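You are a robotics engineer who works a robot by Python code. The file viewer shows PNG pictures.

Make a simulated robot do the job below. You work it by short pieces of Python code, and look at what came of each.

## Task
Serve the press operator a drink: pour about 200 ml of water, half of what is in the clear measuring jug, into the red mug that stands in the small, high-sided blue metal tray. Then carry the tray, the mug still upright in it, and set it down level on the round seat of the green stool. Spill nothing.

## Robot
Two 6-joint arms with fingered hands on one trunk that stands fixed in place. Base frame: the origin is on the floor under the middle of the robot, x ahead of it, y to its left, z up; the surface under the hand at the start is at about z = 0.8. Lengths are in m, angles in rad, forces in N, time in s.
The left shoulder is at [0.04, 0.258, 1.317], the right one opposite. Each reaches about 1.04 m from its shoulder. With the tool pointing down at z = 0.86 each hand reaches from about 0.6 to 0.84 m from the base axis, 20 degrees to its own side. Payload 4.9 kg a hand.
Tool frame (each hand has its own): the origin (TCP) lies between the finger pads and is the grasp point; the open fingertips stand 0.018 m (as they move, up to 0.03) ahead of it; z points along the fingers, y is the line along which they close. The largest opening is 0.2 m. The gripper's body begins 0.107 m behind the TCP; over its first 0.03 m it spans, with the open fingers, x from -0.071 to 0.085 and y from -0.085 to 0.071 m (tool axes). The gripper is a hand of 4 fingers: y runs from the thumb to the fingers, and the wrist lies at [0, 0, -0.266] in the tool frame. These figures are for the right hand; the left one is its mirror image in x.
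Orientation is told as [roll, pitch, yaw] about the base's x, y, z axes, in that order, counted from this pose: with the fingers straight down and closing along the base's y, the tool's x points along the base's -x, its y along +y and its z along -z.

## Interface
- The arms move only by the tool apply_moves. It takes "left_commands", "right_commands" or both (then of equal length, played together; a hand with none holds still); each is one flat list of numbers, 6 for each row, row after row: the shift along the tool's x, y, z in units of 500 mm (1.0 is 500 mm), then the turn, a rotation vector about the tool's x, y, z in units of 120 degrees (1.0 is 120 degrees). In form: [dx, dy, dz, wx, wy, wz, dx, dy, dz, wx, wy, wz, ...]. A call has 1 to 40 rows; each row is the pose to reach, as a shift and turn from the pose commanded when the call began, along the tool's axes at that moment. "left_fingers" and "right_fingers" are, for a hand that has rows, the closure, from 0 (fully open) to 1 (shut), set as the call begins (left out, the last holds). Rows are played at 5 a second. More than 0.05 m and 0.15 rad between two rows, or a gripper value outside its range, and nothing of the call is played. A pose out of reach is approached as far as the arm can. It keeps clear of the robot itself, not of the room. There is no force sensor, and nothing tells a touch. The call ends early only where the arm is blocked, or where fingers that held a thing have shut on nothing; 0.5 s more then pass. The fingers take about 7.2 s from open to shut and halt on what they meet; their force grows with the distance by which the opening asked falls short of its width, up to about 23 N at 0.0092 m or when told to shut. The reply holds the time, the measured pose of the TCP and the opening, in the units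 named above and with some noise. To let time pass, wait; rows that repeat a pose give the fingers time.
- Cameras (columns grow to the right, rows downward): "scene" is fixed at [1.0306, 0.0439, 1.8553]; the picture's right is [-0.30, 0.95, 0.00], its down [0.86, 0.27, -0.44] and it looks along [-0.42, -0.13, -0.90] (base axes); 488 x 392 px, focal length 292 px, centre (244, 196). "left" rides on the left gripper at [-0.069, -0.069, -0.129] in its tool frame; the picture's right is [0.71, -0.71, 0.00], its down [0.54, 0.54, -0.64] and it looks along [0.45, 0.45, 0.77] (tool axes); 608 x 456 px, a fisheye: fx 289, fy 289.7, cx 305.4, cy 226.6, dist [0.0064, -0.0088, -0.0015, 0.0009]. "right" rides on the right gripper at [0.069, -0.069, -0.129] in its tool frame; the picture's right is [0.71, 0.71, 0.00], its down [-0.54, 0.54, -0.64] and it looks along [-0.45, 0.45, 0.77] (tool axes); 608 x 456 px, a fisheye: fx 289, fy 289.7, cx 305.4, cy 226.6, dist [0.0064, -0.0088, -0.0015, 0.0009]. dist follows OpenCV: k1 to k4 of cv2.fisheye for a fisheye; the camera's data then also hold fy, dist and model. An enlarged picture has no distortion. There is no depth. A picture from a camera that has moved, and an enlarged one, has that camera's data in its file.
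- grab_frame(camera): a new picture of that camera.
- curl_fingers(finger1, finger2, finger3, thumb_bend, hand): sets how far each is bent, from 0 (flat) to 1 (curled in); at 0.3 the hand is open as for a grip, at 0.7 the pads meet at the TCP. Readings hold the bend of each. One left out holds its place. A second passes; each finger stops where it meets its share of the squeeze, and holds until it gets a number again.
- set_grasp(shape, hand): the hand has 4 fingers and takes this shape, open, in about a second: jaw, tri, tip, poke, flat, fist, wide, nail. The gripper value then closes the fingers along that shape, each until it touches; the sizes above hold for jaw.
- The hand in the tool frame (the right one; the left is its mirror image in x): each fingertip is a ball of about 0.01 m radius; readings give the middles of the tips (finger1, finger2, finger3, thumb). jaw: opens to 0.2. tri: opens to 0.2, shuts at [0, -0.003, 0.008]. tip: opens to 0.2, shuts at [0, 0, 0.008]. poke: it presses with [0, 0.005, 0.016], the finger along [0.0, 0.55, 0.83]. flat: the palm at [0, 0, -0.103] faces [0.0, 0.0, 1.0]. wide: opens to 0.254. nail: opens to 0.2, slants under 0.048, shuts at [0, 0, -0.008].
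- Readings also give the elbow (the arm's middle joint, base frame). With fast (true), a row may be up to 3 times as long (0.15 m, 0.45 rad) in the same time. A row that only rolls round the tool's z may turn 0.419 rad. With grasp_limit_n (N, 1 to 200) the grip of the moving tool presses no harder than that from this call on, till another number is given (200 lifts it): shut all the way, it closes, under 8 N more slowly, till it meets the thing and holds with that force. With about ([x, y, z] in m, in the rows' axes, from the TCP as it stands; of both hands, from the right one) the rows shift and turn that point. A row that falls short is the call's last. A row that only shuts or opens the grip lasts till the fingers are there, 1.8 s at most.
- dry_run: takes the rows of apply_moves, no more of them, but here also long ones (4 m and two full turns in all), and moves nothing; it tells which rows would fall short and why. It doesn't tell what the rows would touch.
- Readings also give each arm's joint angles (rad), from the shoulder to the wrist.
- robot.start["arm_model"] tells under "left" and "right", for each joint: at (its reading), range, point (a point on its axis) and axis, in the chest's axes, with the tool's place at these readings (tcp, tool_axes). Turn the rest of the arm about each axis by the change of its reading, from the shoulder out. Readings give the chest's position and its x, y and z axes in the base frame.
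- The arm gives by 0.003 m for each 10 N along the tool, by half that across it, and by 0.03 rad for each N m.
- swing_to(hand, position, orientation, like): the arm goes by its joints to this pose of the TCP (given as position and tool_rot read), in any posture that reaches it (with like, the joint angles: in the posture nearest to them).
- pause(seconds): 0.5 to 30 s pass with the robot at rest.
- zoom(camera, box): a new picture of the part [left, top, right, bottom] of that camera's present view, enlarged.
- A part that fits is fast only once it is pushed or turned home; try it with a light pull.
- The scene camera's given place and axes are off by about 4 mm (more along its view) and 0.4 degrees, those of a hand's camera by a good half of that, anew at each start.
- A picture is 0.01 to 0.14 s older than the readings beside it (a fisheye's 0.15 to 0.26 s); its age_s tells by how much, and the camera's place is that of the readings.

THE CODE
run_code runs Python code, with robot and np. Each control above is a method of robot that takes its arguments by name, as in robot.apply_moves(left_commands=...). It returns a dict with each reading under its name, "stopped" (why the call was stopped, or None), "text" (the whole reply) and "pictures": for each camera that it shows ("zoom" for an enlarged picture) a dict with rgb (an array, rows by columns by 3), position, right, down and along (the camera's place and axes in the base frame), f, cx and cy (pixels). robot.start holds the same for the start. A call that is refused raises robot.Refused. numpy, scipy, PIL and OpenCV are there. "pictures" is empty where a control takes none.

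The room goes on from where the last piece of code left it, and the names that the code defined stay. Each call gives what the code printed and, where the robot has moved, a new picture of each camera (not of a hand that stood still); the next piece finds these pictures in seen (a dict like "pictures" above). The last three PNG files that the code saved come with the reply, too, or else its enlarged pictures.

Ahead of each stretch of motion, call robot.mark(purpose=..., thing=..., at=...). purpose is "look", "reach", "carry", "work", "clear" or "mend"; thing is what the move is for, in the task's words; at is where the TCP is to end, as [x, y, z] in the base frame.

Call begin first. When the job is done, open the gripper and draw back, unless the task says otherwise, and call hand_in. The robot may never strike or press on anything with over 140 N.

Request:
begin()

```text
The code runs in /workdir/runs/start0.
t: 0.0
left_position: [0.4436, 0.4049, 1.2017]
left_tool_rot: [0.001, 0.001, 0.0]
left_gripper_width: 0.1999
left_shape: jaw
left_bend: [0.3, 0.3, 0.3, 0.3]
left_fingertips: [[-0.1107, 0.0004, 0.0083], [0.0003, 0.1093, 0.0085], [0.1093, -0.0004, 0.0085], [0.0006, -0.11, 0.0081]]
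left_joint angles: [-0.024, 2.395, 0.0, 2.054, -1.222, 1.419, -1.63]
left_elbow: [0.0787, 0.5141, 1.5852]
right_position: [0.5036, -0.5747, 1.2263]
right_tool_rot: [0.0, -0.001, -0.421]
right_gripper_width: 0.2
right_shape: jaw
right_bend: [0.3, 0.3, 0.3, 0.3]
right_fingertips: [[0.1095, -0.0008, 0.009], [-0.0001, 0.109, 0.0083], [-0.1086, -0.0002, 0.0076], [0.0002, -0.1096, 0.0078]]
right_joint angles: [-0.159, 2.232, 0.0, 1.583, -1.421, 1.684, 1.492]
right_elbow: [0.109, -0.5532, 1.5387]
chest position: [-0.0007, 0.0004, 1.3166]
chest axes: [[1.0, 0.0, 0.0], [0.0, 1.0, 0.0], [0.0, 0.0, 1.0]]
at 0 s; pictures: scene, right, left
```

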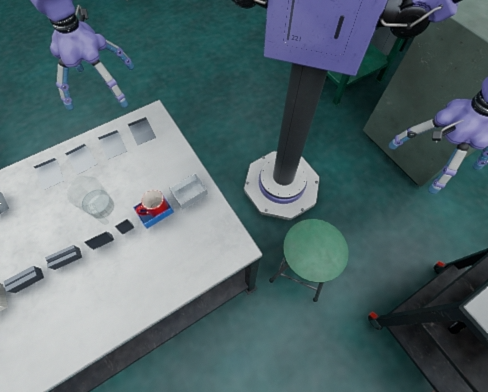

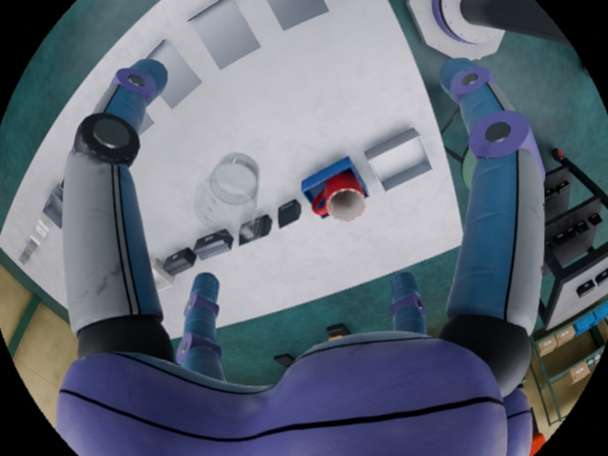

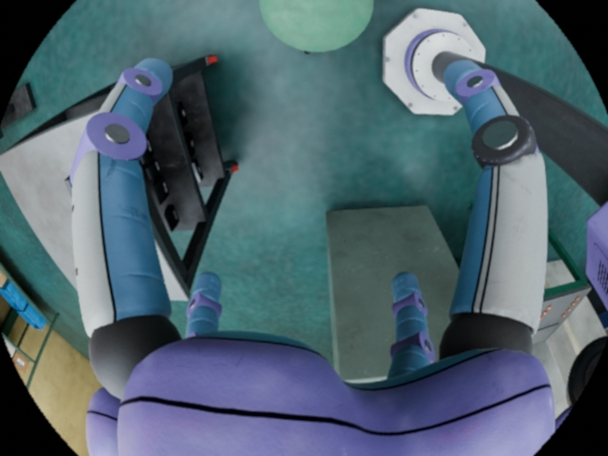

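```python
import json
print(robot.start.keys())
print(robot.start['arm_model'])
for k,v in robot.start['pictures'].items():
    print(k,{a:b for a,b in v.items() if a!='rgb'})
z1=robot.zoom(camera='scene',box=[120,170,200,240])
z2=robot.zoom(camera='scene',box=[55,160,135,230])
z3=robot.zoom(camera='scene',box=[260,205,370,305])
for z in (z1,z2,z3):
    print({a:b for a,b in z['pictures']['zoom'].items() if a!='rgb'}, z['pictures']['zoom']['rgb'].shape)
```

```text
dict_keys(['stopped', 'text', 't', 'left_position', 'left_tool_rot', 'left_gripper_width', 'left_shape', 'left_bend', 'left_fingertips', 'left_joint angles', 'left_elbow', 'right_position', 'right_tool_rot', 'right_gripper_width', 'right_shape', 'right_bend', 'right_fingertips', 'right_joint angles', 'right_elbow', 'chest position', 'chest axes', 'pictures', 'arm_model'])
{'left': {'at': [-0.02461, 2.39494, 0.0, 2.05443, -1.22243, 1.41983, -1.63084], 'range': [[-1.15192, 2.96706], [-0.40143, 2.56563], [0.0, 0.0], [0.03491, 2.51327], [-2.86234, 2.86234], [-2.86234, 2.86234], [-3.00197, 3.00197]], 'point': [[0.04, 0.1816, 0.0], [0.04, 0.2581, 0.0], [0.042, 0.3341, 0.0821], [0.0795, 0.5115, 0.273], [0.2068, 0.491, 0.2477], [0.444, 0.4056, 0.1495], [0.444, 0.4056, 0.0945]], 'axis': [[0.0, -1.0, 0.0], [0.9997, 0.0, -0.0246], [0.0, 0.0, 0.0], [-0.0167, 0.734, -0.679], [-0.8766, 0.3159, 0.363], [-0.052, 0.8643, 0.5002], [0.0, -0.0001, 1.0]], 'slides': [False, False, False, False, False, False, False], 'tcp': [0.444, 0.4056, -0.1162], 'tool_axes': [[-1.0, 0.0, 0.0], [0.0, 1.0, 0.0001], [0.0, 0.0001, -1.0]]}, 'right': {'at': [-0.15935, 2.23263, 0.0, 1.58249, -1.42105, 1.68354, 1.49173], 'range': [[-1.15192, 2.96706], [-0.40143, 2.56563], [0.0, 0.0], [0.03491, 2.51327], [-2.86234, 2.86234], [-2.86234, 2.86234], [-3.00197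, 3.00197]], 'point': [[0.04, -0.1817, 0.0], [0.04, -0.2581, 0.0], [0.0509, -0.3464, 0.0679], [0.1087, -0.5525, 0.2212], [0.2378, -0.5772, 0.2199], [0.5046, -0.5747, 0.1751], [0.5046, -0.5747, 0.1201]], 'axis': [[0.0, -1.0, 0.0], [-0.9873, 0.0, 0.1587], [0.0, 0.0, 0.0], [0.1252, 0.6145, 0.7789], [0.9861, 0.0092, -0.1658], [0.416, 0.7595, -0.5002], [0.0, 0.0, -1.0]], 'slides': [False, False, False, False, False, False, False], 'tcp': [0.5046, -0.5747, -0.0906], 'tool_axes': [[-0.9122, 0.4097, 0.0], [0.4097, 0.9122, 0.0], [0.0, 0.0, -1.0]]}}
scene {'position': array([1.0306, 0.0439, 1.8553]), 'right': array([-0.2965,  0.955 ,  0.    ]), 'down': array([ 0.857 ,  0.2661, -0.4414]), 'along': array([-0.4215, -0.1309, -0.8973]), 'f': 291.7, 'cx': 244.0, 'cy': 196.0, 'age_s': 0.089}
right {'position': array([ 0.4129, -0.6085,  1.3543]), 'right': array([-0.355 ,  0.9349, -0.0021]), 'down': array([0.7157, 0.2732, 0.6427]), 'along': array([ 0.6015,  0.2266, -0.7661]), 'f': 289.0, 'cx': 305.4, 'cy': 226.6, 'fy': 289.7, 'dist': array([ 0.0064, -0.0088, -0.0015,  0.0009]), 'model': 'fisheye', 'age_s': 0.2}
left {'position': array([0.5135, 0.3361, 1.3302]), 'right': array([-7.080e-01, -7.062e-01,  5.000e-04]), 'down': array([-0.5396,  0.5414,  0.6448]), 'along': array([-0.4556,  0.4562, -0.7644]), 'f': 289.0, 'cx': 305.4, 'cy': 226.6, 'fy': 289.7, 'dist': array([ 0.0064, -0.0088, -0.0015,  0.0009]), 'model': 'fisheye', 'age_s': 0.192}
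{'position': array([1.0306, 0.0439, 1.8553]), 'right': array([-0.2965,  0.955 ,  0.    ]), 'down': array([ 0.857 ,  0.2661, -0.4414]), 'along': array([-0.4215, -0.1309, -0.8973]), 'f': 1633.8, 'cx': 714.4, 'cy': 145.6, 'age_s': 0.089} (392, 488, 3)
{'position': array([1.0306, 0.0439, 1.8553]), 'right': array([-0.2965,  0.955 ,  0.    ]), 'down': array([ 0.857 ,  0.2661, -0.4414]), 'along': array([-0.4215, -0.1309, -0.8973]), 'f': 1633.8, 'cx': 1078.4, 'cy': 201.6, 'age_s': 0.089} (392, 488, 3)
{'position': array([1.0306, 0.0439, 1.8553]), 'right': array([-0.2965,  0.955 ,  0.    ]), 'down': array([ 0.857 ,  0.2661, -0.4414]), 'along': array([-0.4215, -0.1309, -0.8973]), 'f': 1143.6, 'cx': -34.3, 'cy': -35.3, 'age_s': 0.089} (392, 488, 3)
at 0 s; pictures: 002_zoom.png, 003_zoom.png, 004_zoom.png
```

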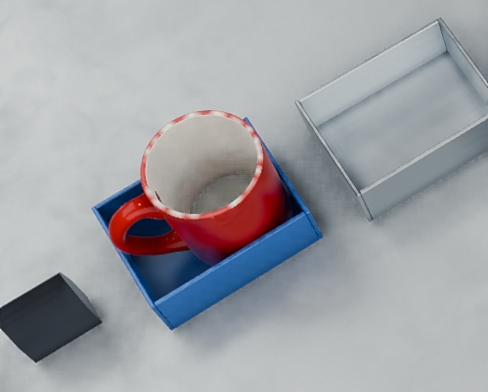

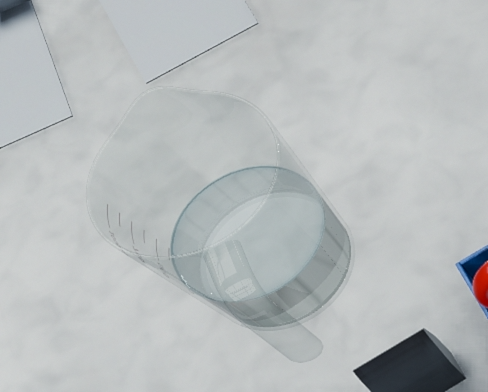

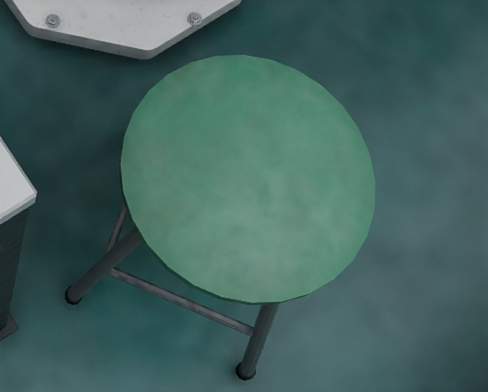

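```python
z4=robot.zoom(camera='right',box=[285,140,385,235])
z5=robot.zoom(camera='right',box=[180,140,285,245])
z6=robot.zoom(camera='right',box=[150,100,450,300])
for z in (z4,z5,z6):
    print({a:b for a,b in z['pictures']['zoom'].items() if a!='rgb'}, z['pictures']['zoom']['rgb'].shape)
```

```text
{'position': array([ 0.4129, -0.6085,  1.3543]), 'right': array([-0.355 ,  0.9349, -0.0021]), 'down': array([0.7157, 0.2732, 0.6427]), 'along': array([ 0.6015,  0.2266, -0.7661]), 'f': 1668.2, 'cx': 121.5, 'cy': 542.8, 'age_s': 0.2} (608, 608, 3)
{'position': array([ 0.4129, -0.6085,  1.3543]), 'right': array([-0.355 ,  0.9349, -0.0021]), 'down': array([0.7157, 0.2732, 0.6427]), 'along': array([ 0.6015,  0.2266, -0.7661]), 'f': 1491.2, 'cx': 713.3, 'cy': 499.0, 'age_s': 0.2} (608, 608, 3)
{'position': array([ 0.4129, -0.6085,  1.3543]), 'right': array([-0.355 ,  0.9349, -0.0021]), 'down': array([0.7157, 0.2732, 0.6427]), 'along': array([ 0.6015,  0.2266, -0.7661]), 'f': 493.4, 'cx': 317.3, 'cy': 361.8, 'age_s': 0.2} (608, 608, 3)
at 0 s; pictures: 005_zoom.png, 006_zoom.png, 007_zoom.png
```

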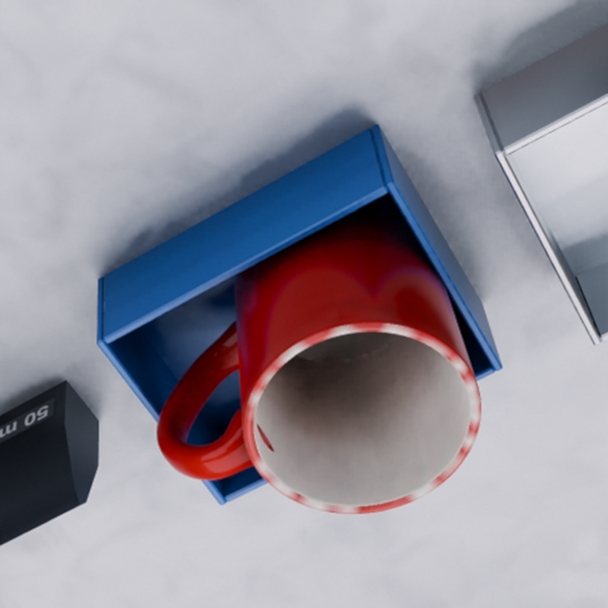

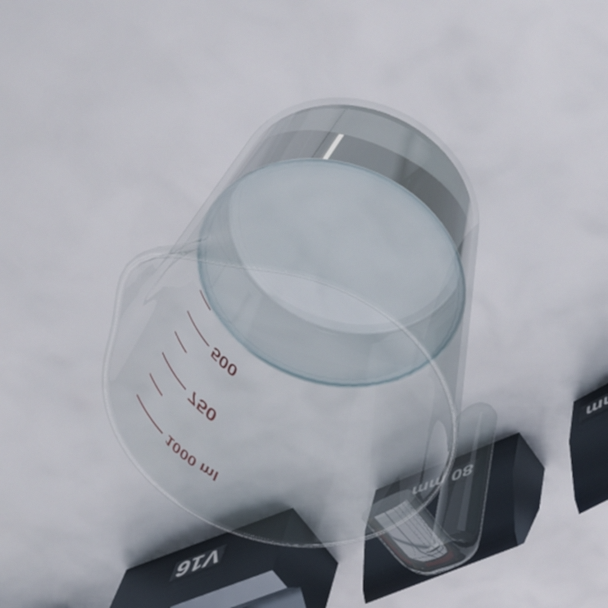

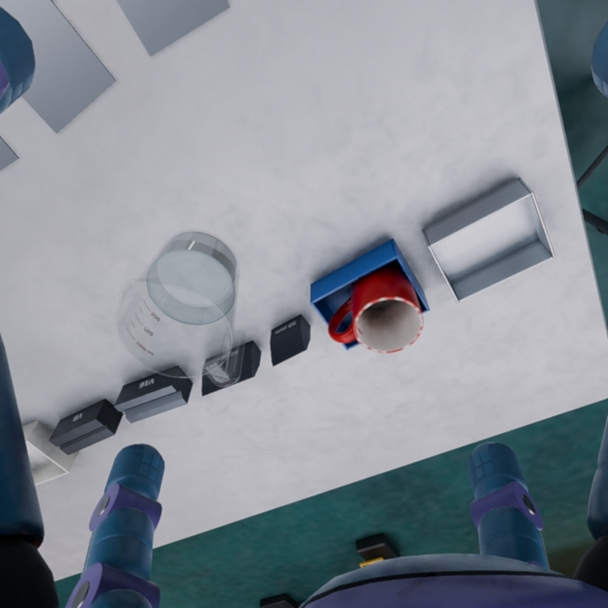

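```python
import cv2
from PIL import Image, ImageDraw
from scipy.spatial.transform import Rotation as Rot, Slerp
from scipy.optimize import least_squares
np.set_printoptions(precision=4,suppress=True,linewidth=150)
def P(z): return z['pictures']['zoom']
def ray(c,u,v):
    if c.get('model')=='fisheye':
        K=np.array([[c['f'],0,c['cx']],[0,c['fy'],c['cy']],[0,0,1]])
        p=cv2.fisheye.undistortPoints(np.array([[[u,v]]],float),K,np.array(c['dist']))[0,0]
        x,y=p
    else:
        x=(u-c['cx'])/c['f']; y=(v-c['cy'])/c['f']
    d=x*np.array(c['right'])+y*np.array(c['down'])+np.array(c['along'])
    return np.array(c['position']),d/np.linalg.norm(d)
def proj(c,X):
    X=np.atleast_2d(X)-np.array(c['position'])
    x=X@np.array(c['right']);y=X@np.array(c['down']);z=X@np.array(c['along'])
    if c.get('model')=='fisheye':
        r=np.hypot(x,y); th=np.arctan2(r,z); k=c['dist']
        td=th*(1+k[0]*th**2+k[1]*th**4+k[2]*th**6+k[3]*th**8)
        return np.c_[c['cx']+c['f']*td*x/np.maximum(r,1e-9),c['cy']+c['fy']*td*y/np.maximum(r,1e-9)]
    return np.c_[c['cx']+c['f']*x/z,c['cy']+c['f']*y/z]
def onz(c,u,v,z):
    o,d=ray(c,u,v); return o+d*(z-o[2])/d[2]
def tri(*obs):
    A=np.zeros((3,3));b=np.zeros(3);rs=[]
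    for c,u,v in obs:
        o,d=ray(c,u,v);M=np.eye(3)-np.outer(d,d);A+=M;b+=M@o;rs.append((o,M))
    X=np.linalg.solve(A,b)
    return X,[round(float(np.linalg.norm(M@(X-o))),4) for o,M in rs]
s1,s2,s3,r1,r2,r3=[P(z) for z in (z1,z2,z3,z4,z5,z6)]
def up(c,name,k=2,box=None):
    im=Image.fromarray(c['rgb'])
    if box: im=im.crop(box)
    im=im.resize((im.width*k,im.height*k),Image.LANCZOS); im.save(name)
up(s1,'a.png',2);up(s2,'b.png',2)
# tray top corners
print('near right(-y)',tri((s1,92,208),(r1,99,343)))
print('near left(+y)',tri((s1,246,118),(r1,390,187)))
print('far left',tri((s1,308,211),(r1,501,368)))
print('far right',tri((s1,153,305),(r1,222,504)))
print('grey tray', tri((s1,296,101),(r1,499,153)), tri((s1,358,193),(r1,596,344)))
for z in (0.79,0.8,0.81):
  print(z,onz(s1,171,330,z),onz(s1,323,237,z),onz(r1,100,279,z),onz(r1,377,124,z))
```

```text
near right(-y) (array([ 0.7267, -0.496 ,  0.8421]), [0.0033, 0.0033])
near left(+y) (array([ 0.6329, -0.425 ,  0.8411]), [0.0034, 0.0034])
far left (array([ 0.6851, -0.3543,  0.8416]), [0.0025, 0.0025])
far right (array([ 0.7787, -0.4252,  0.8434]), [0.0036, 0.0036])
grey tray (array([ 0.6095, -0.3968,  0.8402]), [0.0026, 0.0026]) (array([ 0.6631, -0.3271,  0.842 ]), [0.0028, 0.0028])
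0.79 [ 0.7762 -0.4268  0.79  ] [ 0.6811 -0.3545  0.79  ] [ 0.7334 -0.4971  0.79  ] [ 0.6364 -0.4253  0.79  ]
0.8 [ 0.7786 -0.4224  0.8   ] [ 0.6843 -0.3507  0.8   ] [ 0.7278 -0.499   0.8   ] [ 0.6324 -0.4285  0.8   ]
0.81 [ 0.781 -0.418  0.81 ] [ 0.6876 -0.347   0.81  ] [ 0.7221 -0.501   0.81  ] [ 0.6285 -0.4318  0.81  ]
at 0 s; pictures: a.png, b.png
```

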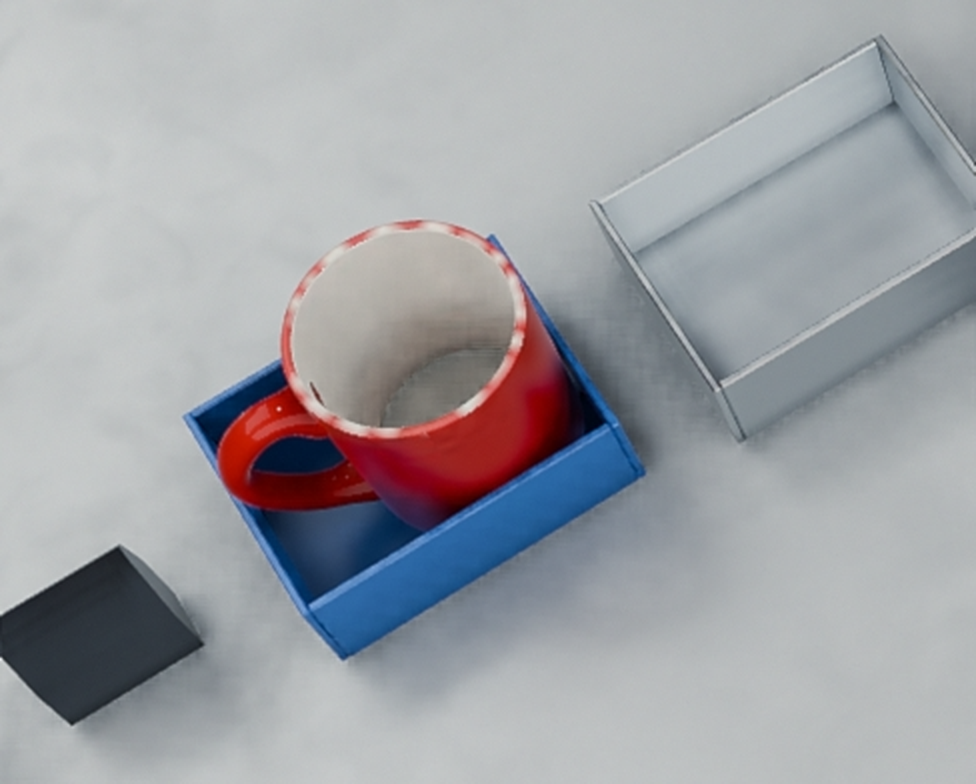

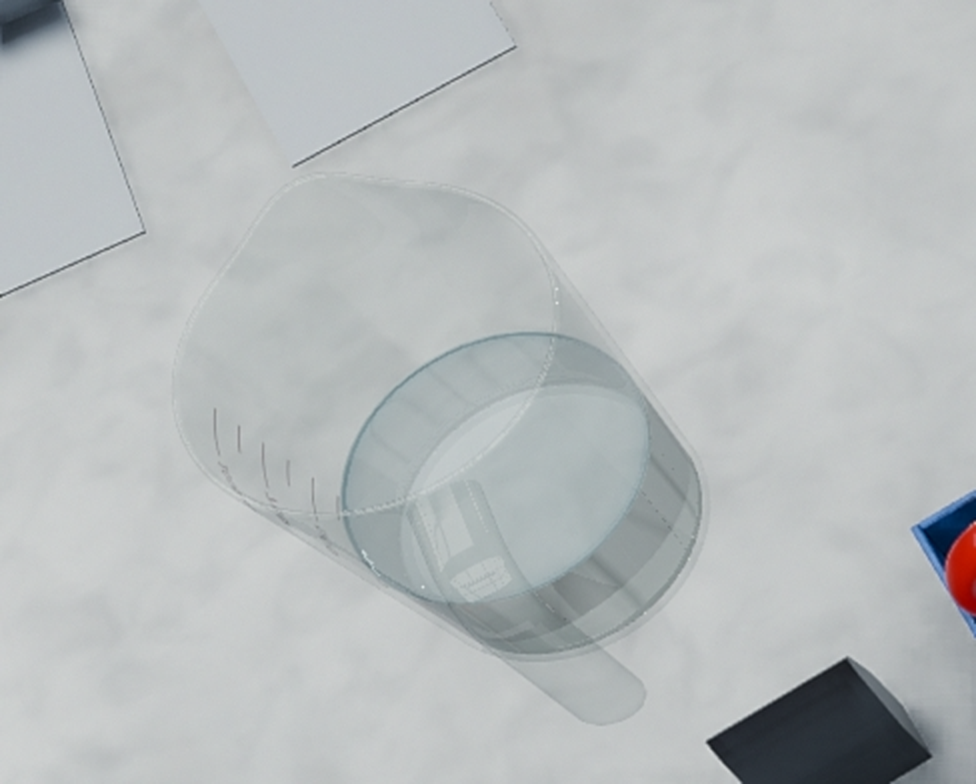

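```python
def enh(c,name,k=2,box=None,lo=2,hi=99.5,grid=None):
    a=c['rgb'].astype(float)
    if box: a=a[box[1]:box[3],box[0]:box[2]]
    l,h=np.percentile(a,lo),np.percentile(a,hi)
    a=np.clip((a-l)/(h-l),0,1)*255
    im=Image.fromarray(a.astype(np.uint8)); im=im.resize((im.width*k,im.height*k),Image.LANCZOS)
    im.save(name); return im
enh(r2,'a.png',2,lo=15); enh(s2,'b.png',2,lo=6); up(r1,'c.png',2)
```

```text
at 0 s; pictures: a.png, b.png, c.png
```

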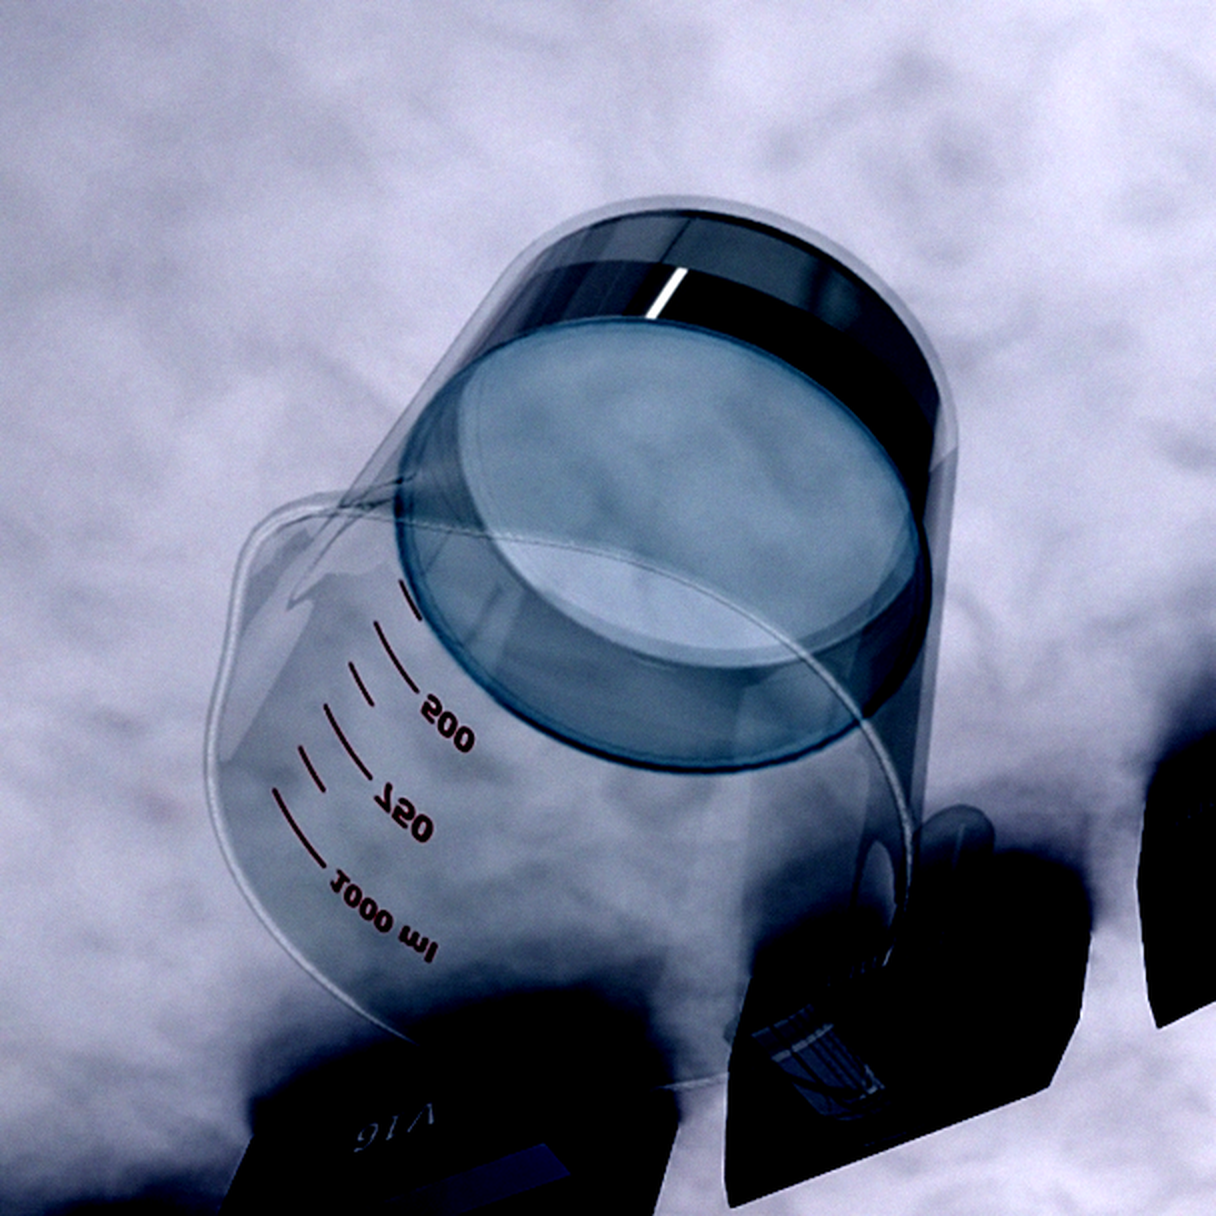

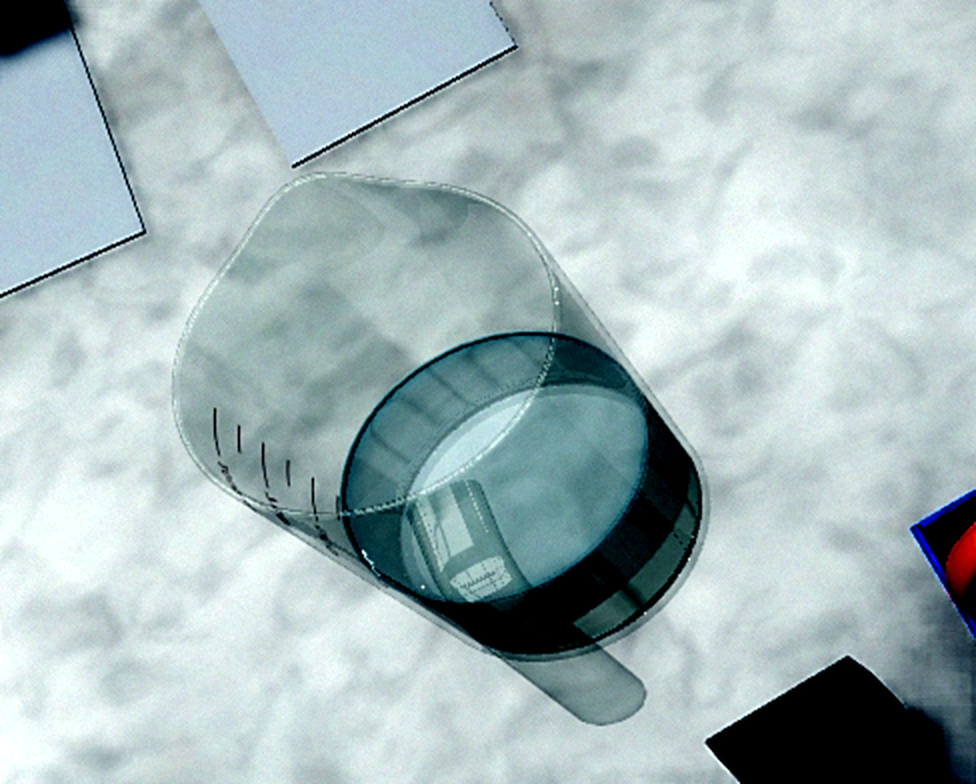

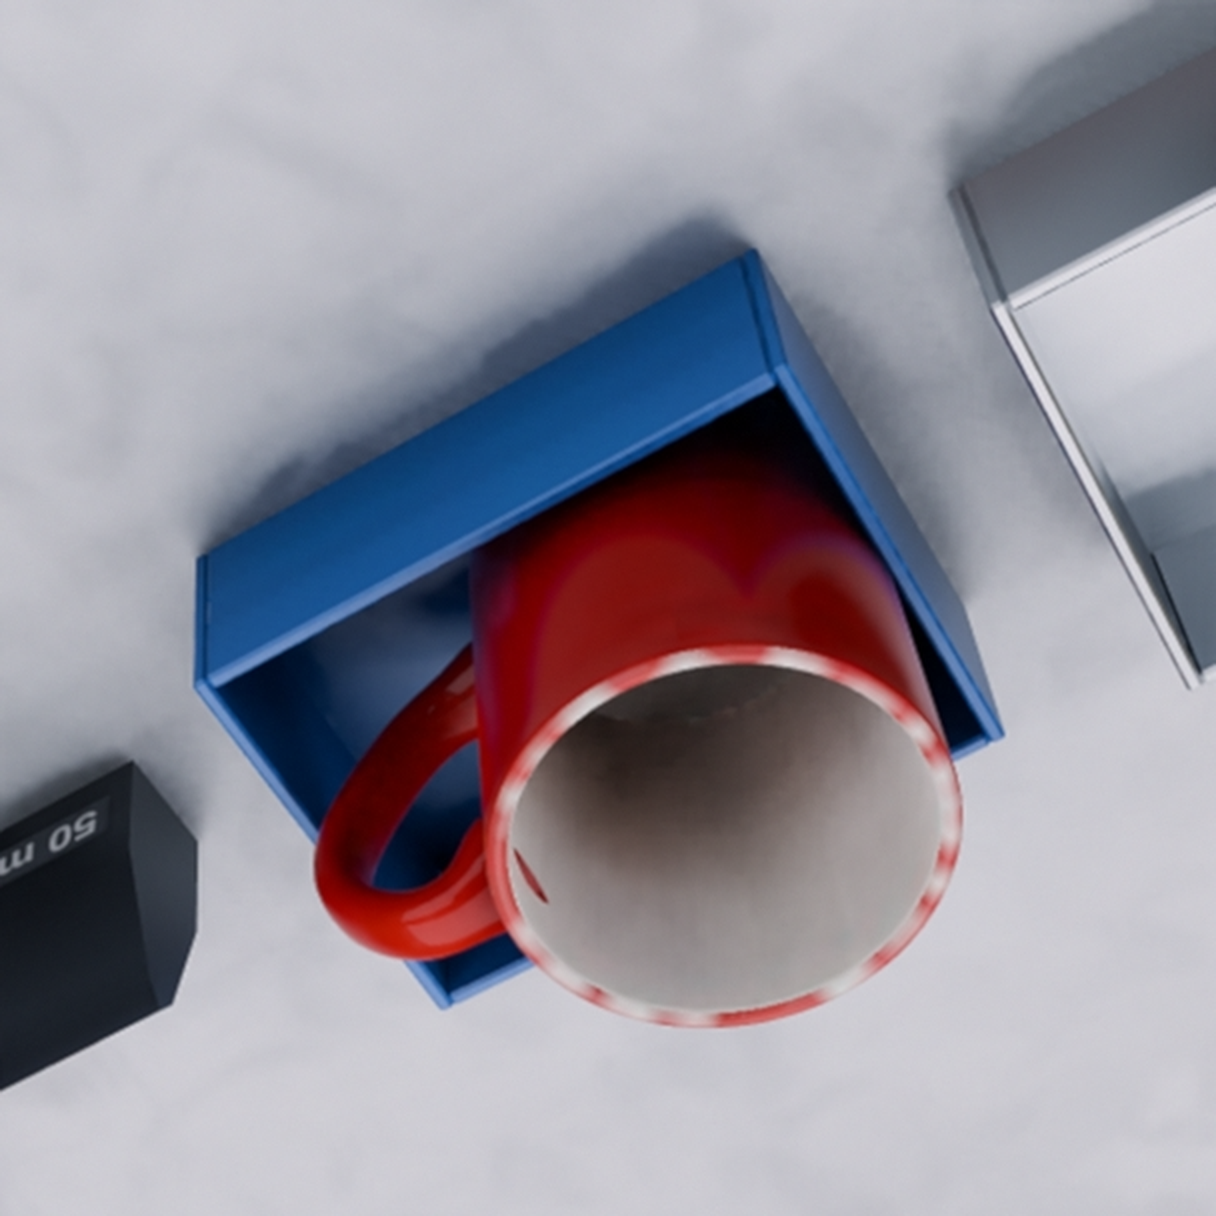

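```python
def fitcircle(obs,x0,fixz=None):
    def res(p):
        z=p[2] if fixz is None else fixz
        r=[]
        for c,pts in obs:
            for u,v in pts:
                X=onz(c,u,v,z); r.append(np.hypot(X[0]-p[0],X[1]-p[1])-p[3])
        if fixz is not None: r.append(p[2]-fixz)
        return r
    s=least_squares(res,x0); return s.x,np.sqrt(np.mean(np.square(s.fun)))
h=lambda L:[(a/2,b/2) for a,b in L]
mug_s=h([(415,220),(283,345),(526,315),(390,438),(322,257),(490,240),(490,393),(310,410)])
mug_r=h([(740,645),(962,810),(710,1027),(492,860),(590,690),(895,695),(880,970),(560,980)])
print('mug',fitcircle([(s1,mug_s),(r1,mug_r)],[.69,-.41,.9,.04]))
for z in (.9,.905,.91): print(z,fitcircle([(s1,mug_s)],[.69,-.41,.9,.04],z),fitcircle([(r1,mug_r)],[.69,-.41,.9,.04],z))
jr_s=h([(175,385),(190,450),(240,497),(330,513),(410,497),(480,460),(540,385),(556,300),(530,232),(490,203)])
jr_r=h([(211,770),(235,875),(310,970),(400,1036),(690,1085),(888,955),(910,860),(865,722),(790,645),(690,582)])
print('jug rim',fitcircle([(s2,jr_s),(r2,jr_r)],[.72,-.62,.95,.06]))
for z in (.94,.95,.96): print(z,fitcircle([(s2,jr_s)],[.72,-.62,.95,.06],z),fitcircle([(r2,jr_r)],[.72,-.62,.95,.06],z))
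w_s=h([(343,500),(380,405),(450,349),(530,332),(610,357),(649,435),(600,545),(470,602),(385,580)])
w_r=h([(395,500),(440,385),(620,317),(780,362),(890,470),(931,590),(860,725),(700,772),(560,738),(440,640)])
print('water',fitcircle([(s2,w_s),(r2,w_r)],[.72,-.62,.85,.05]))
for z in (.84,.85,.86): print(z,fitcircle([(s2,w_s)],[.72,-.62,.95,.06],z),fitcircle([(r2,w_r)],[.72,-.62,.95,.06],z))
b_s=h([(709,500),(690,572),(640,622),(580,652),(520,659)])
b_r=h([(540,238),(600,206),(680,194),(780,217),(880,284),(940,365),(957,430)])
print('bottom',fitcircle([(s2,b_s)],[.72,-.62,.8,.05],.8),fitcircle([(r2,b_r)],[.72,-.62,.8,.05],.8))
print('spout',tri((s2,305/2,177/2),(r2,265/2,527/2)))
print('handle end',tri((s2,620/2,705/2),(r2,960/2,825/2)))
print('handle top',tri((s2,480/2,580/2),(r2,850/2,1100/2)))
z7=robot.zoom(camera='scene',box=[50,40,140,115])
z8=robot.zoom(camera='scene',box=[380,115,488,200])
z9=robot.zoom(camera='left',box=[240,0,400,100])
```

```text
mug (array([ 0.6926, -0.4131,  0.8954,  0.0395]), np.float64(0.001982002468365771))
0.9 (array([ 0.6925, -0.4088,  0.9   ,  0.0392]), np.float64(0.0002636311194875366)) (array([ 0.6915, -0.4173,  0.9   ,  0.0392]), np.float64(0.00024741935833828317))
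0.905 (array([ 0.6943, -0.4065,  0.905 ,  0.039 ]), np.float64(0.0002622512853020095)) (array([ 0.6884, -0.4194,  0.905 ,  0.0387]), np.float64(0.00024469627493211004))
0.91 (array([ 0.696 , -0.4041,  0.91  ,  0.0388]), np.float64(0.0002608714511164915)) (array([ 0.6854, -0.4215,  0.91  ,  0.0383]), np.float64(0.00024197319152887404))
jug rim (array([ 0.7514, -0.6347,  0.9456,  0.0591]), np.float64(0.003411943625625748))
0.94 (array([ 0.7485, -0.6336,  0.94  ,  0.0586]), np.float64(0.00045226866430293544)) (array([ 0.7572, -0.6389,  0.94  ,  0.0597]), np.float64(0.00027751713530299273))
0.95 (array([ 0.7516, -0.6262,  0.95  ,  0.0579]), np.float64(0.0004473274574386014)) (array([ 0.7488, -0.6382,  0.95  ,  0.0582]), np.float64(0.000270818676811416))
0.96 (array([ 0.7547, -0.6188,  0.96  ,  0.0573]), np.float64(0.0004423862505738565)) (array([ 0.7405, -0.6375,  0.96  ,  0.0568]), np.float64(0.00026412021831985494))
water (array([ 0.7516, -0.6356,  0.8547,  0.0509]), np.float64(0.0032859321501306034))
0.84 (array([ 0.7449, -0.6412,  0.84  ,  0.0513]), np.float64(0.00020944130529932504)) (array([ 0.7637, -0.6401,  0.84  ,  0.0528]), np.float64(0.0003981986577564681))
0.85 (array([ 0.7477, -0.6344,  0.85  ,  0.0508]), np.float64(0.00020737845387312916)) (array([ 0.7569, -0.6395,  0.85  ,  0.0517]), np.float64(0.0003904561211499238))
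0.86 (array([ 0.7505, -0.6277,  0.86  ,  0.0503]), np.float64(0.00020531560244983142)) (array([ 0.7501, -0.6389,  0.86  ,  0.0507]), np.float64(0.00038271358454025167))
bottom (array([ 0.748 , -0.633 ,  0.8   ,  0.0503]), np.float64(0.00031529308575908404)) (array([ 0.755 , -0.6395,  0.8   ,  0.0508]), np.float64(0.00031050437217723014))
spout (array([ 0.7038, -0.6882,  0.9454]), [0.0063, 0.0063])
handle end (array([ 0.8106, -0.5645,  0.8325]), [0.0028, 0.0028])
handle top (array([ 0.8078, -0.5729,  0.9267]), [0.0052, 0.0052])
at 0 s; pictures: 008_zoom.png, 009_zoom.png, 010_zoom.png
```

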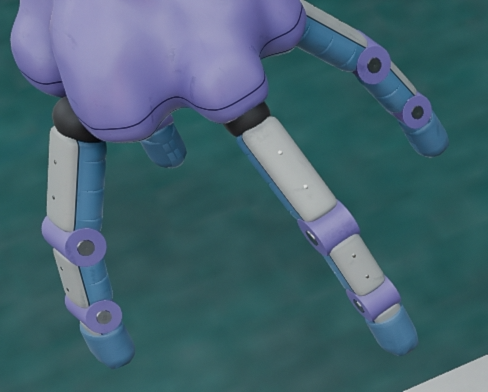

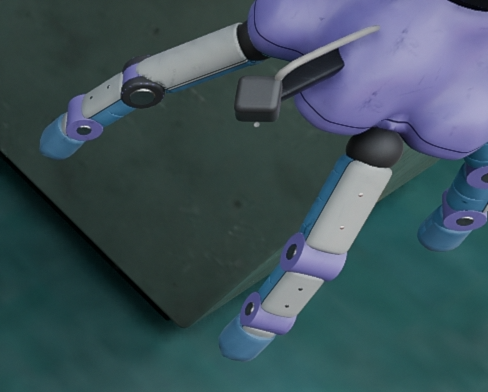

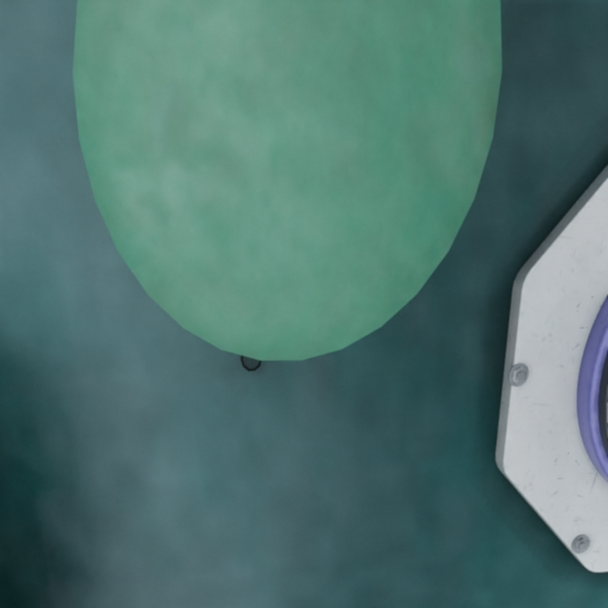

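```python
s7,s8,l9=P(z7),P(z8),P(z9)
R0=np.diag([-1.,1,-1])
def Rof(rpy): return Rot.from_euler('xyz',rpy).as_matrix()@R0
def rpyof(R): return Rot.from_matrix(R@R0.T).as_euler('xyz')
st=robot.start
def tips(st,h): return np.array(st[h+'_position'])+np.array(st[h+'_fingertips'])@Rof(st[h+'_tool_rot']).T
def overlay(c,name,pts=(),lines=(),k=2,rad=None,box=None):
    im=Image.fromarray(c['rgb']); im=im.resize((im.width*k,im.height*k),Image.LANCZOS); d=ImageDraw.Draw(im)
    for X in pts:
        u,v=proj(c,X)[0]*k
        r=3 if rad is None else rad*c['f']*k/((np.array(X)-c['position'])@c['along'])
        d.ellipse([u-r,v-r,u+r,v+r],outline=(255,255,0))
    for L in lines:
        uv=proj(c,L)*k; d.line([tuple(p) for p in uv],fill=(0,255,0),width=1)
    if box: im=im.crop([b*k for b in box])
    im.save(name)
overlay(s7,'a.png',tips(st,'right'),rad=.0115); overlay(s8,'b.png',tips(st,'left'),rad=.0115)
st_s=[(237,55),(183,65),(140,100),(121,160),(133,222),(170,270),(220,297),(265,302),(310,292),(355,255),(375,190),(352,115),(300,70)]
st_l=[(73,72),(79,135),(94,197),(117,249),(147,293),(184,327),(225,349),(268,360),(304,360),(344,348),(382,327),(418,295),(448,253),(473,203),(492,138),(502,68)]
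print(fitcircle([(s3,st_s),(l9,st_l)],[.6,.2,.5,.15]))
for z in (.45,.5,.55,.6,.65): print(z,fitcircle([(s3,st_s)],[.6,.2,.5,.15],z),fitcircle([(l9,st_l)],[.6,.2,.5,.15],z))
print(onz(s3,73,297,0.005),onz(s3,245,372,0.005),onz(l9,251,361,0.005))
```

```text
(array([0.542 , 0.2623, 0.4478, 0.1599]), np.float64(0.0010919777484094625))
0.45 (array([0.5432, 0.2629, 0.45  , 0.1597]), np.float64(0.0011137593055255527)) (array([0.5418, 0.2616, 0.45  , 0.1598]), np.float64(0.0005345063902916816))
0.5 (array([0.5606, 0.2551, 0.5   , 0.154 ]), np.float64(0.0010741322043540786)) (array([0.5402, 0.2658, 0.5   , 0.1507]), np.float64(0.0005041436096570636))
0.55 (array([0.5779, 0.2473, 0.55  , 0.1483]), np.float64(0.0010345051031826068)) (array([0.5386, 0.27  , 0.55  , 0.1416]), np.float64(0.00047378082902247565))
0.6 (array([0.5952, 0.2395, 0.6   , 0.1426]), np.float64(0.0009948780020111125)) (array([0.537 , 0.2743, 0.6   , 0.1326]), np.float64(0.0004434180483878996))
0.65 (array([0.6126, 0.2317, 0.65  , 0.1369]), np.float64(0.0009552509008396346)) (array([0.5354, 0.2785, 0.65  , 0.1235]), np.float64(0.0004130552677532436))
[0.6692 0.1089 0.005 ] [0.6995 0.3898 0.005 ] [0.4146 0.422  0.005 ]
at 0 s; pictures: a.png, b.png
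```

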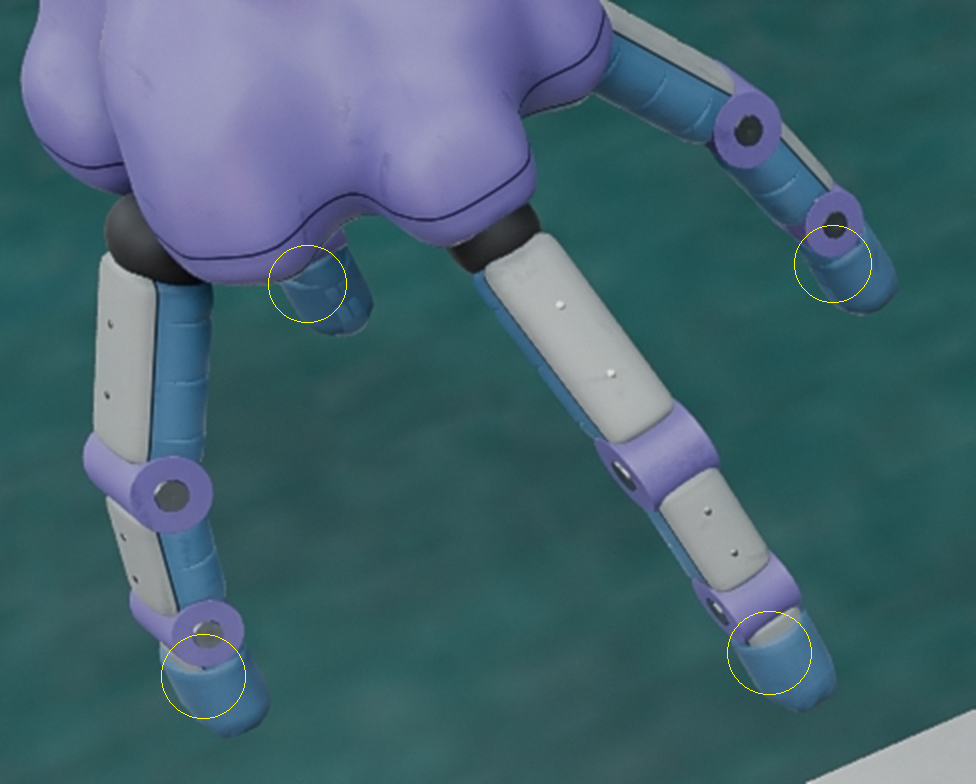

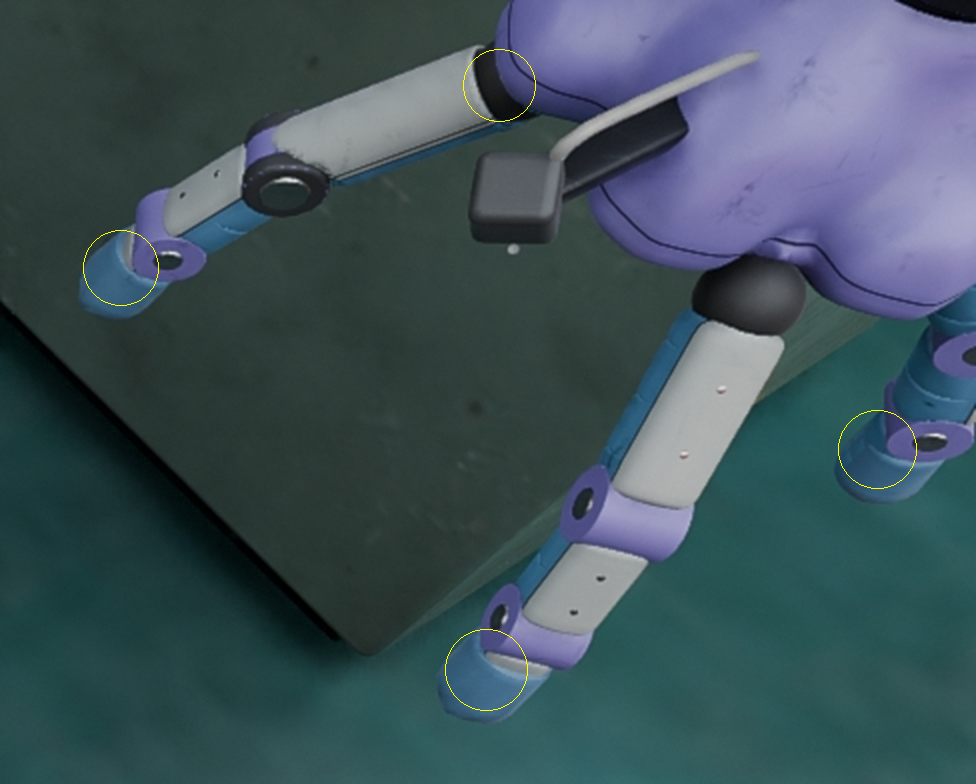

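```python
AM=robot.start['arm_model']; CH=np.array([0,0,1.317])
IDX=[0,1,3,4,5,6]
def fk(hand,q,full=False):
    m=AM[hand]; R=np.eye(3); t=np.zeros(3); pts=[]
    for i in range(7):
        p=np.array(m['point'][i]); pts.append(R@p+t+CH)
        a=np.array(m['axis'][i])
        if np.linalg.norm(a)<.5: continue
        Ri=Rot.from_rotvec(a/np.linalg.norm(a)*(q[i]-m['at'][i])).as_matrix()
        t=t+R@(p-Ri@p); R=R@Ri
    p=R@np.array(m['tcp'])+t+CH; Rt=R@np.array(m['tool_axes']).T
    return (p,Rt,np.array(pts)) if full else (p,Rt)
def ik(hand,p,R,q0):
    m=AM[hand]; lo=np.array([m['range'][i][0] for i in IDX]); hi=np.array([m['range'][i][1] for i in IDX])
    def f(x):
        q=np.zeros(7); q[IDX]=x; pp,RR=fk(hand,q)
        return np.r_[pp-p,0.3*Rot.from_matrix(RR@R.T).as_rotvec()]
    s=least_squares(f,np.clip(np.array(q0)[IDX],lo+1e-4,hi-1e-4),bounds=(lo,hi),max_nfev=60)
    q=np.zeros(7); q[IDX]=s.x; return q,np.linalg.norm(s.fun)
for hnd in('left','right'):
    p,R,pts=fk(hnd,st[hnd+'_joint angles'],True); print(p,rpyof(R))
    for e in (0.035,0.15,0.3,0.5,0.7):
        q=np.array(st[hnd+'_joint angles']); q[3]=e; _,_,pts=fk(hnd,q,True); print(e,np.linalg.norm(pts[5]-pts[1]))
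sc=robot.start['pictures']['scene']; rc=robot.start['pictures']['right']
print('table',onz(sc,160,100,.8),onz(sc,262,255,.8),onz(sc,0,170,.8),onz(sc,45,392,.8))
za=robot.zoom(camera='right',box=[50,40,230,220])
zb=robot.zoom(camera='scene',box=[30,0,150,115])
up(rc,'a.png',2); up(P(za),'b.png',1); up(P(zb),'c.png',2)
```

```text
[0.4444 0.4056 1.2012] [-0.0002 -0.0015  0.0009]
0.035 0.7719702955274287
0.15 0.773687798200593
0.3 0.7720889015548255
0.5 0.7632164004990875
0.7 0.746726252167684
[ 0.5044 -0.5744  1.2262] [ 0.0007  0.0007 -0.4223]
0.035 0.7720327068015825
0.15 0.7737488368235088
0.3 0.772147849634504
0.5 0.7632720520703672
0.7 0.7467780561451186
table [ 0.1632 -0.6486  0.8   ] [0.7456 0.0245 0.8   ] [ 0.7233 -1.1289  0.8   ] [ 1.3458 -0.4896  0.8   ]
at 0 s; pictures: a.png, b.png, c.png
```

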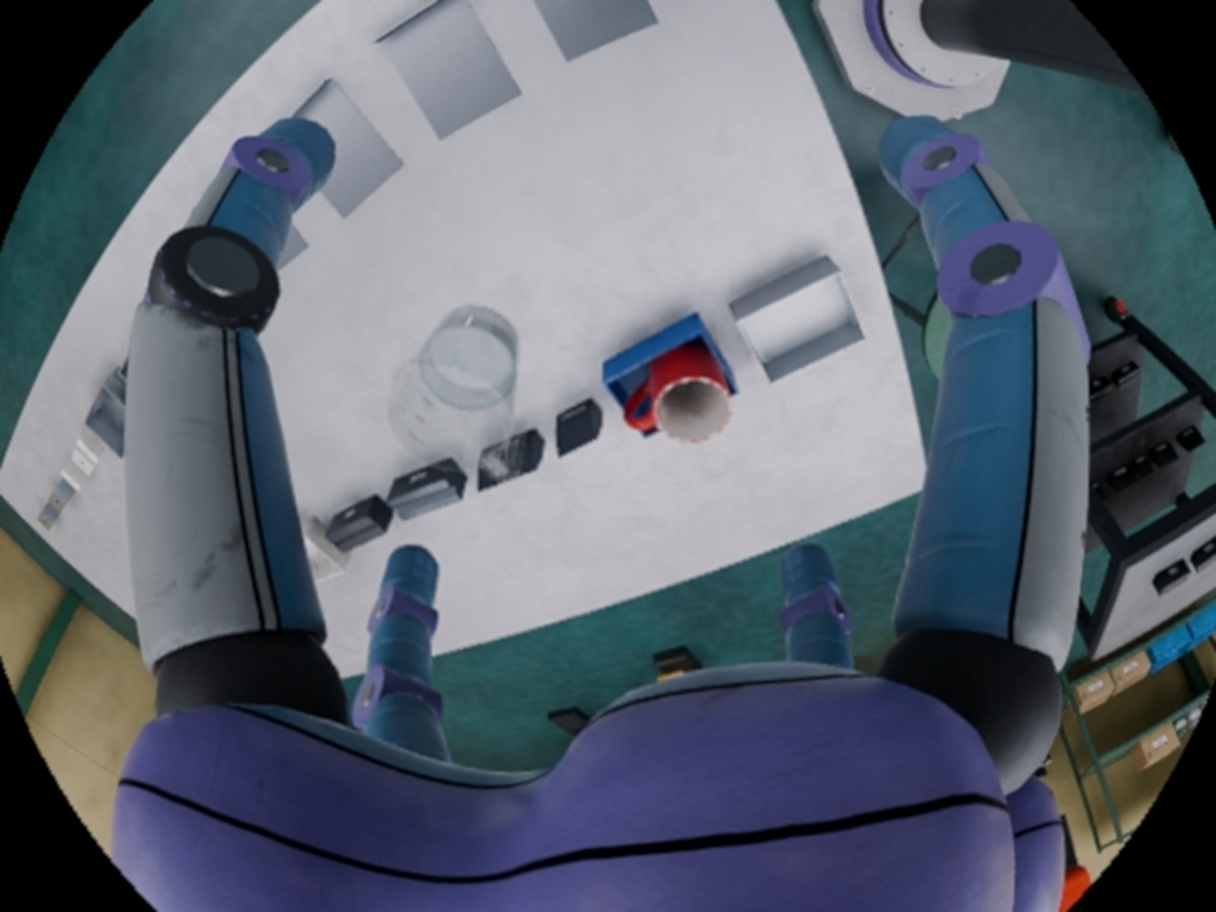

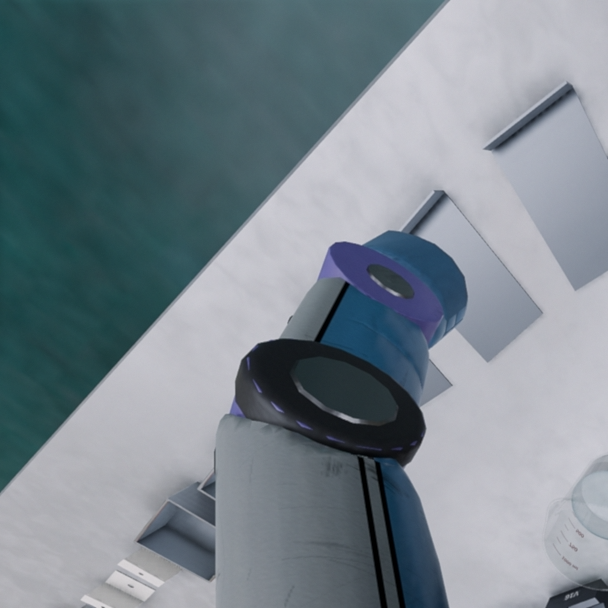

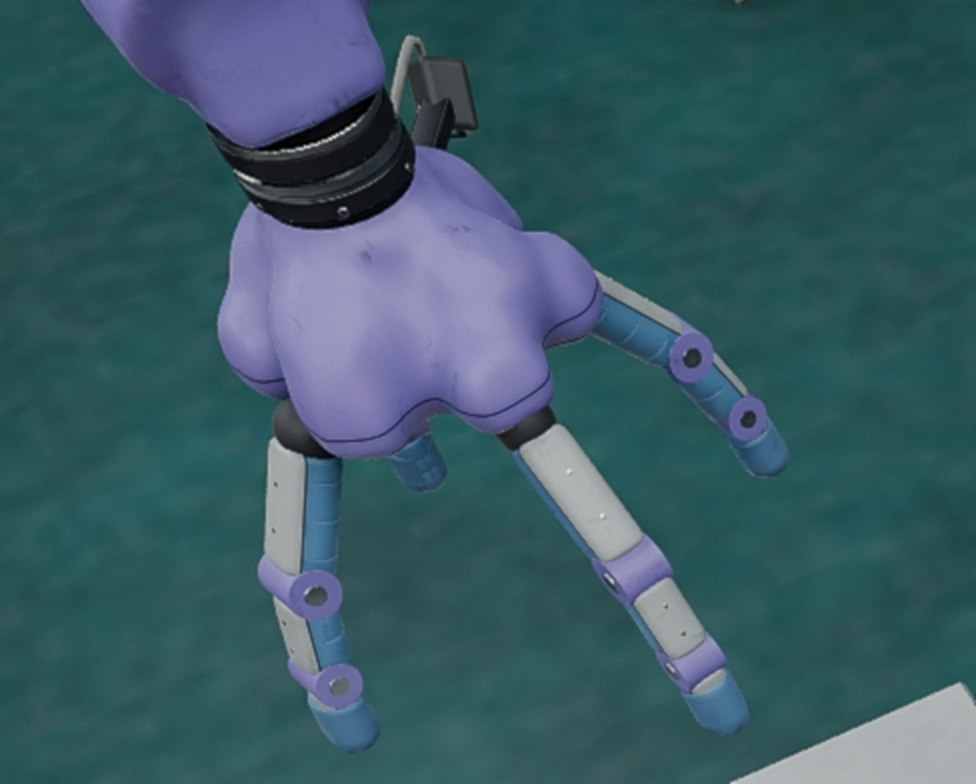

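```python
pR=np.array(st['right_position']); RR=Rof(st['right_tool_rot'])
def toolray(c,u,v,p,R):
    o,d=ray(c,u,v); return R.T@(o-p),R.T@d
def onplane(o,d,ax,val): return o+d*(val-o[ax])/d[ax]
for w in (0.010,0.012,0.014):
    print(w,'f1 pip',onplane(*toolray(rc,995/2,263/2,pR,RR),1,-w),'dip',onplane(*toolray(rc,939/2,157/2,pR,RR),1,-w))
    print(w,'th pip',onplane(*toolray(rc,222/2,265/2,pR,RR),0,w),'dip',onplane(*toolray(rc,272/2,160/2,pR,RR),0,w))
print('base',onplane(*toolray(rc,968/2,715/2,pR,RR),1,0),onplane(*toolray(rc,252/2,715/2,pR,RR),0,0))
print('tip',onplane(*toolray(rc,917/2,153/2,pR,RR),1,0),onplane(*toolray(rc,298/2,155/2,pR,RR),0,0))
print('far tips',onplane(*toolray(rc,411/2,570/2,pR,RR),1,0),onplane(*toolray(rc,808/2,570/2,pR,RR),0,0))
sb=P(zb)
for nm,(u,v),w in [('pip',(316,596),.012),('dip',(338,686),.011),('base',(305,428),0),('tip',(352,722),0)]:
    print('f3?',nm,onplane(*toolray(sb,u/2,v/2,pR,RR),1,w))
for nm,(u,v),w in [('pip',(692,357),.012),('dip',(748,419),.011),('tip',(765,452),0)]:
    print('f1?',nm,onplane(*toolray(sb,u/2,v/2,pR,RR),1,w))
overlay(rc,'a.png',tips(st,'right'),rad=.01)
zc=robot.zoom(camera='scene',box=[0,160,170,300]); up(P(zc),'b.png',2)
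zd=robot.zoom(camera='scene',box=[120,130,280,280]); up(P(zd),'c.png',2)
```

```text
0.01 f1 pip [ 0.0932 -0.01   -0.0549] dip [ 0.1063 -0.01   -0.016 ]
0.01 th pip [ 0.01   -0.0932 -0.0551] dip [ 0.01   -0.1068 -0.0186]
0.012 f1 pip [ 0.0924 -0.012  -0.0575] dip [ 0.105  -0.012  -0.0199]
0.012 th pip [ 0.012  -0.0924 -0.0576] dip [ 0.012  -0.1055 -0.0223]
0.014 f1 pip [ 0.0916 -0.014  -0.06  ] dip [ 0.1037 -0.014  -0.0238]
0.014 th pip [ 0.014  -0.0915 -0.0601] dip [ 0.014  -0.1042 -0.026 ]
base [ 0.0577  0.     -0.1071] [ 0.     -0.057  -0.1071]
tip [0.1109 0.     0.0125] [ 0.     -0.1113  0.0106]
far tips [-0.1131  0.      0.0101] [0.     0.1109 0.0089]
f3? pip [-0.0895  0.012  -0.0506]
f3? dip [-0.1031  0.011  -0.0118]
f3? base [-0.0544  0.     -0.1009]
f3? tip [-0.1054  0.      0.0147]
f1? pip [ 0.0964  0.012  -0.0507]
f1? dip [ 0.1097  0.011  -0.0111]
f1? tip [0.1161 0.     0.0165]
at 0 s; pictures: a.png, b.png, c.png
```

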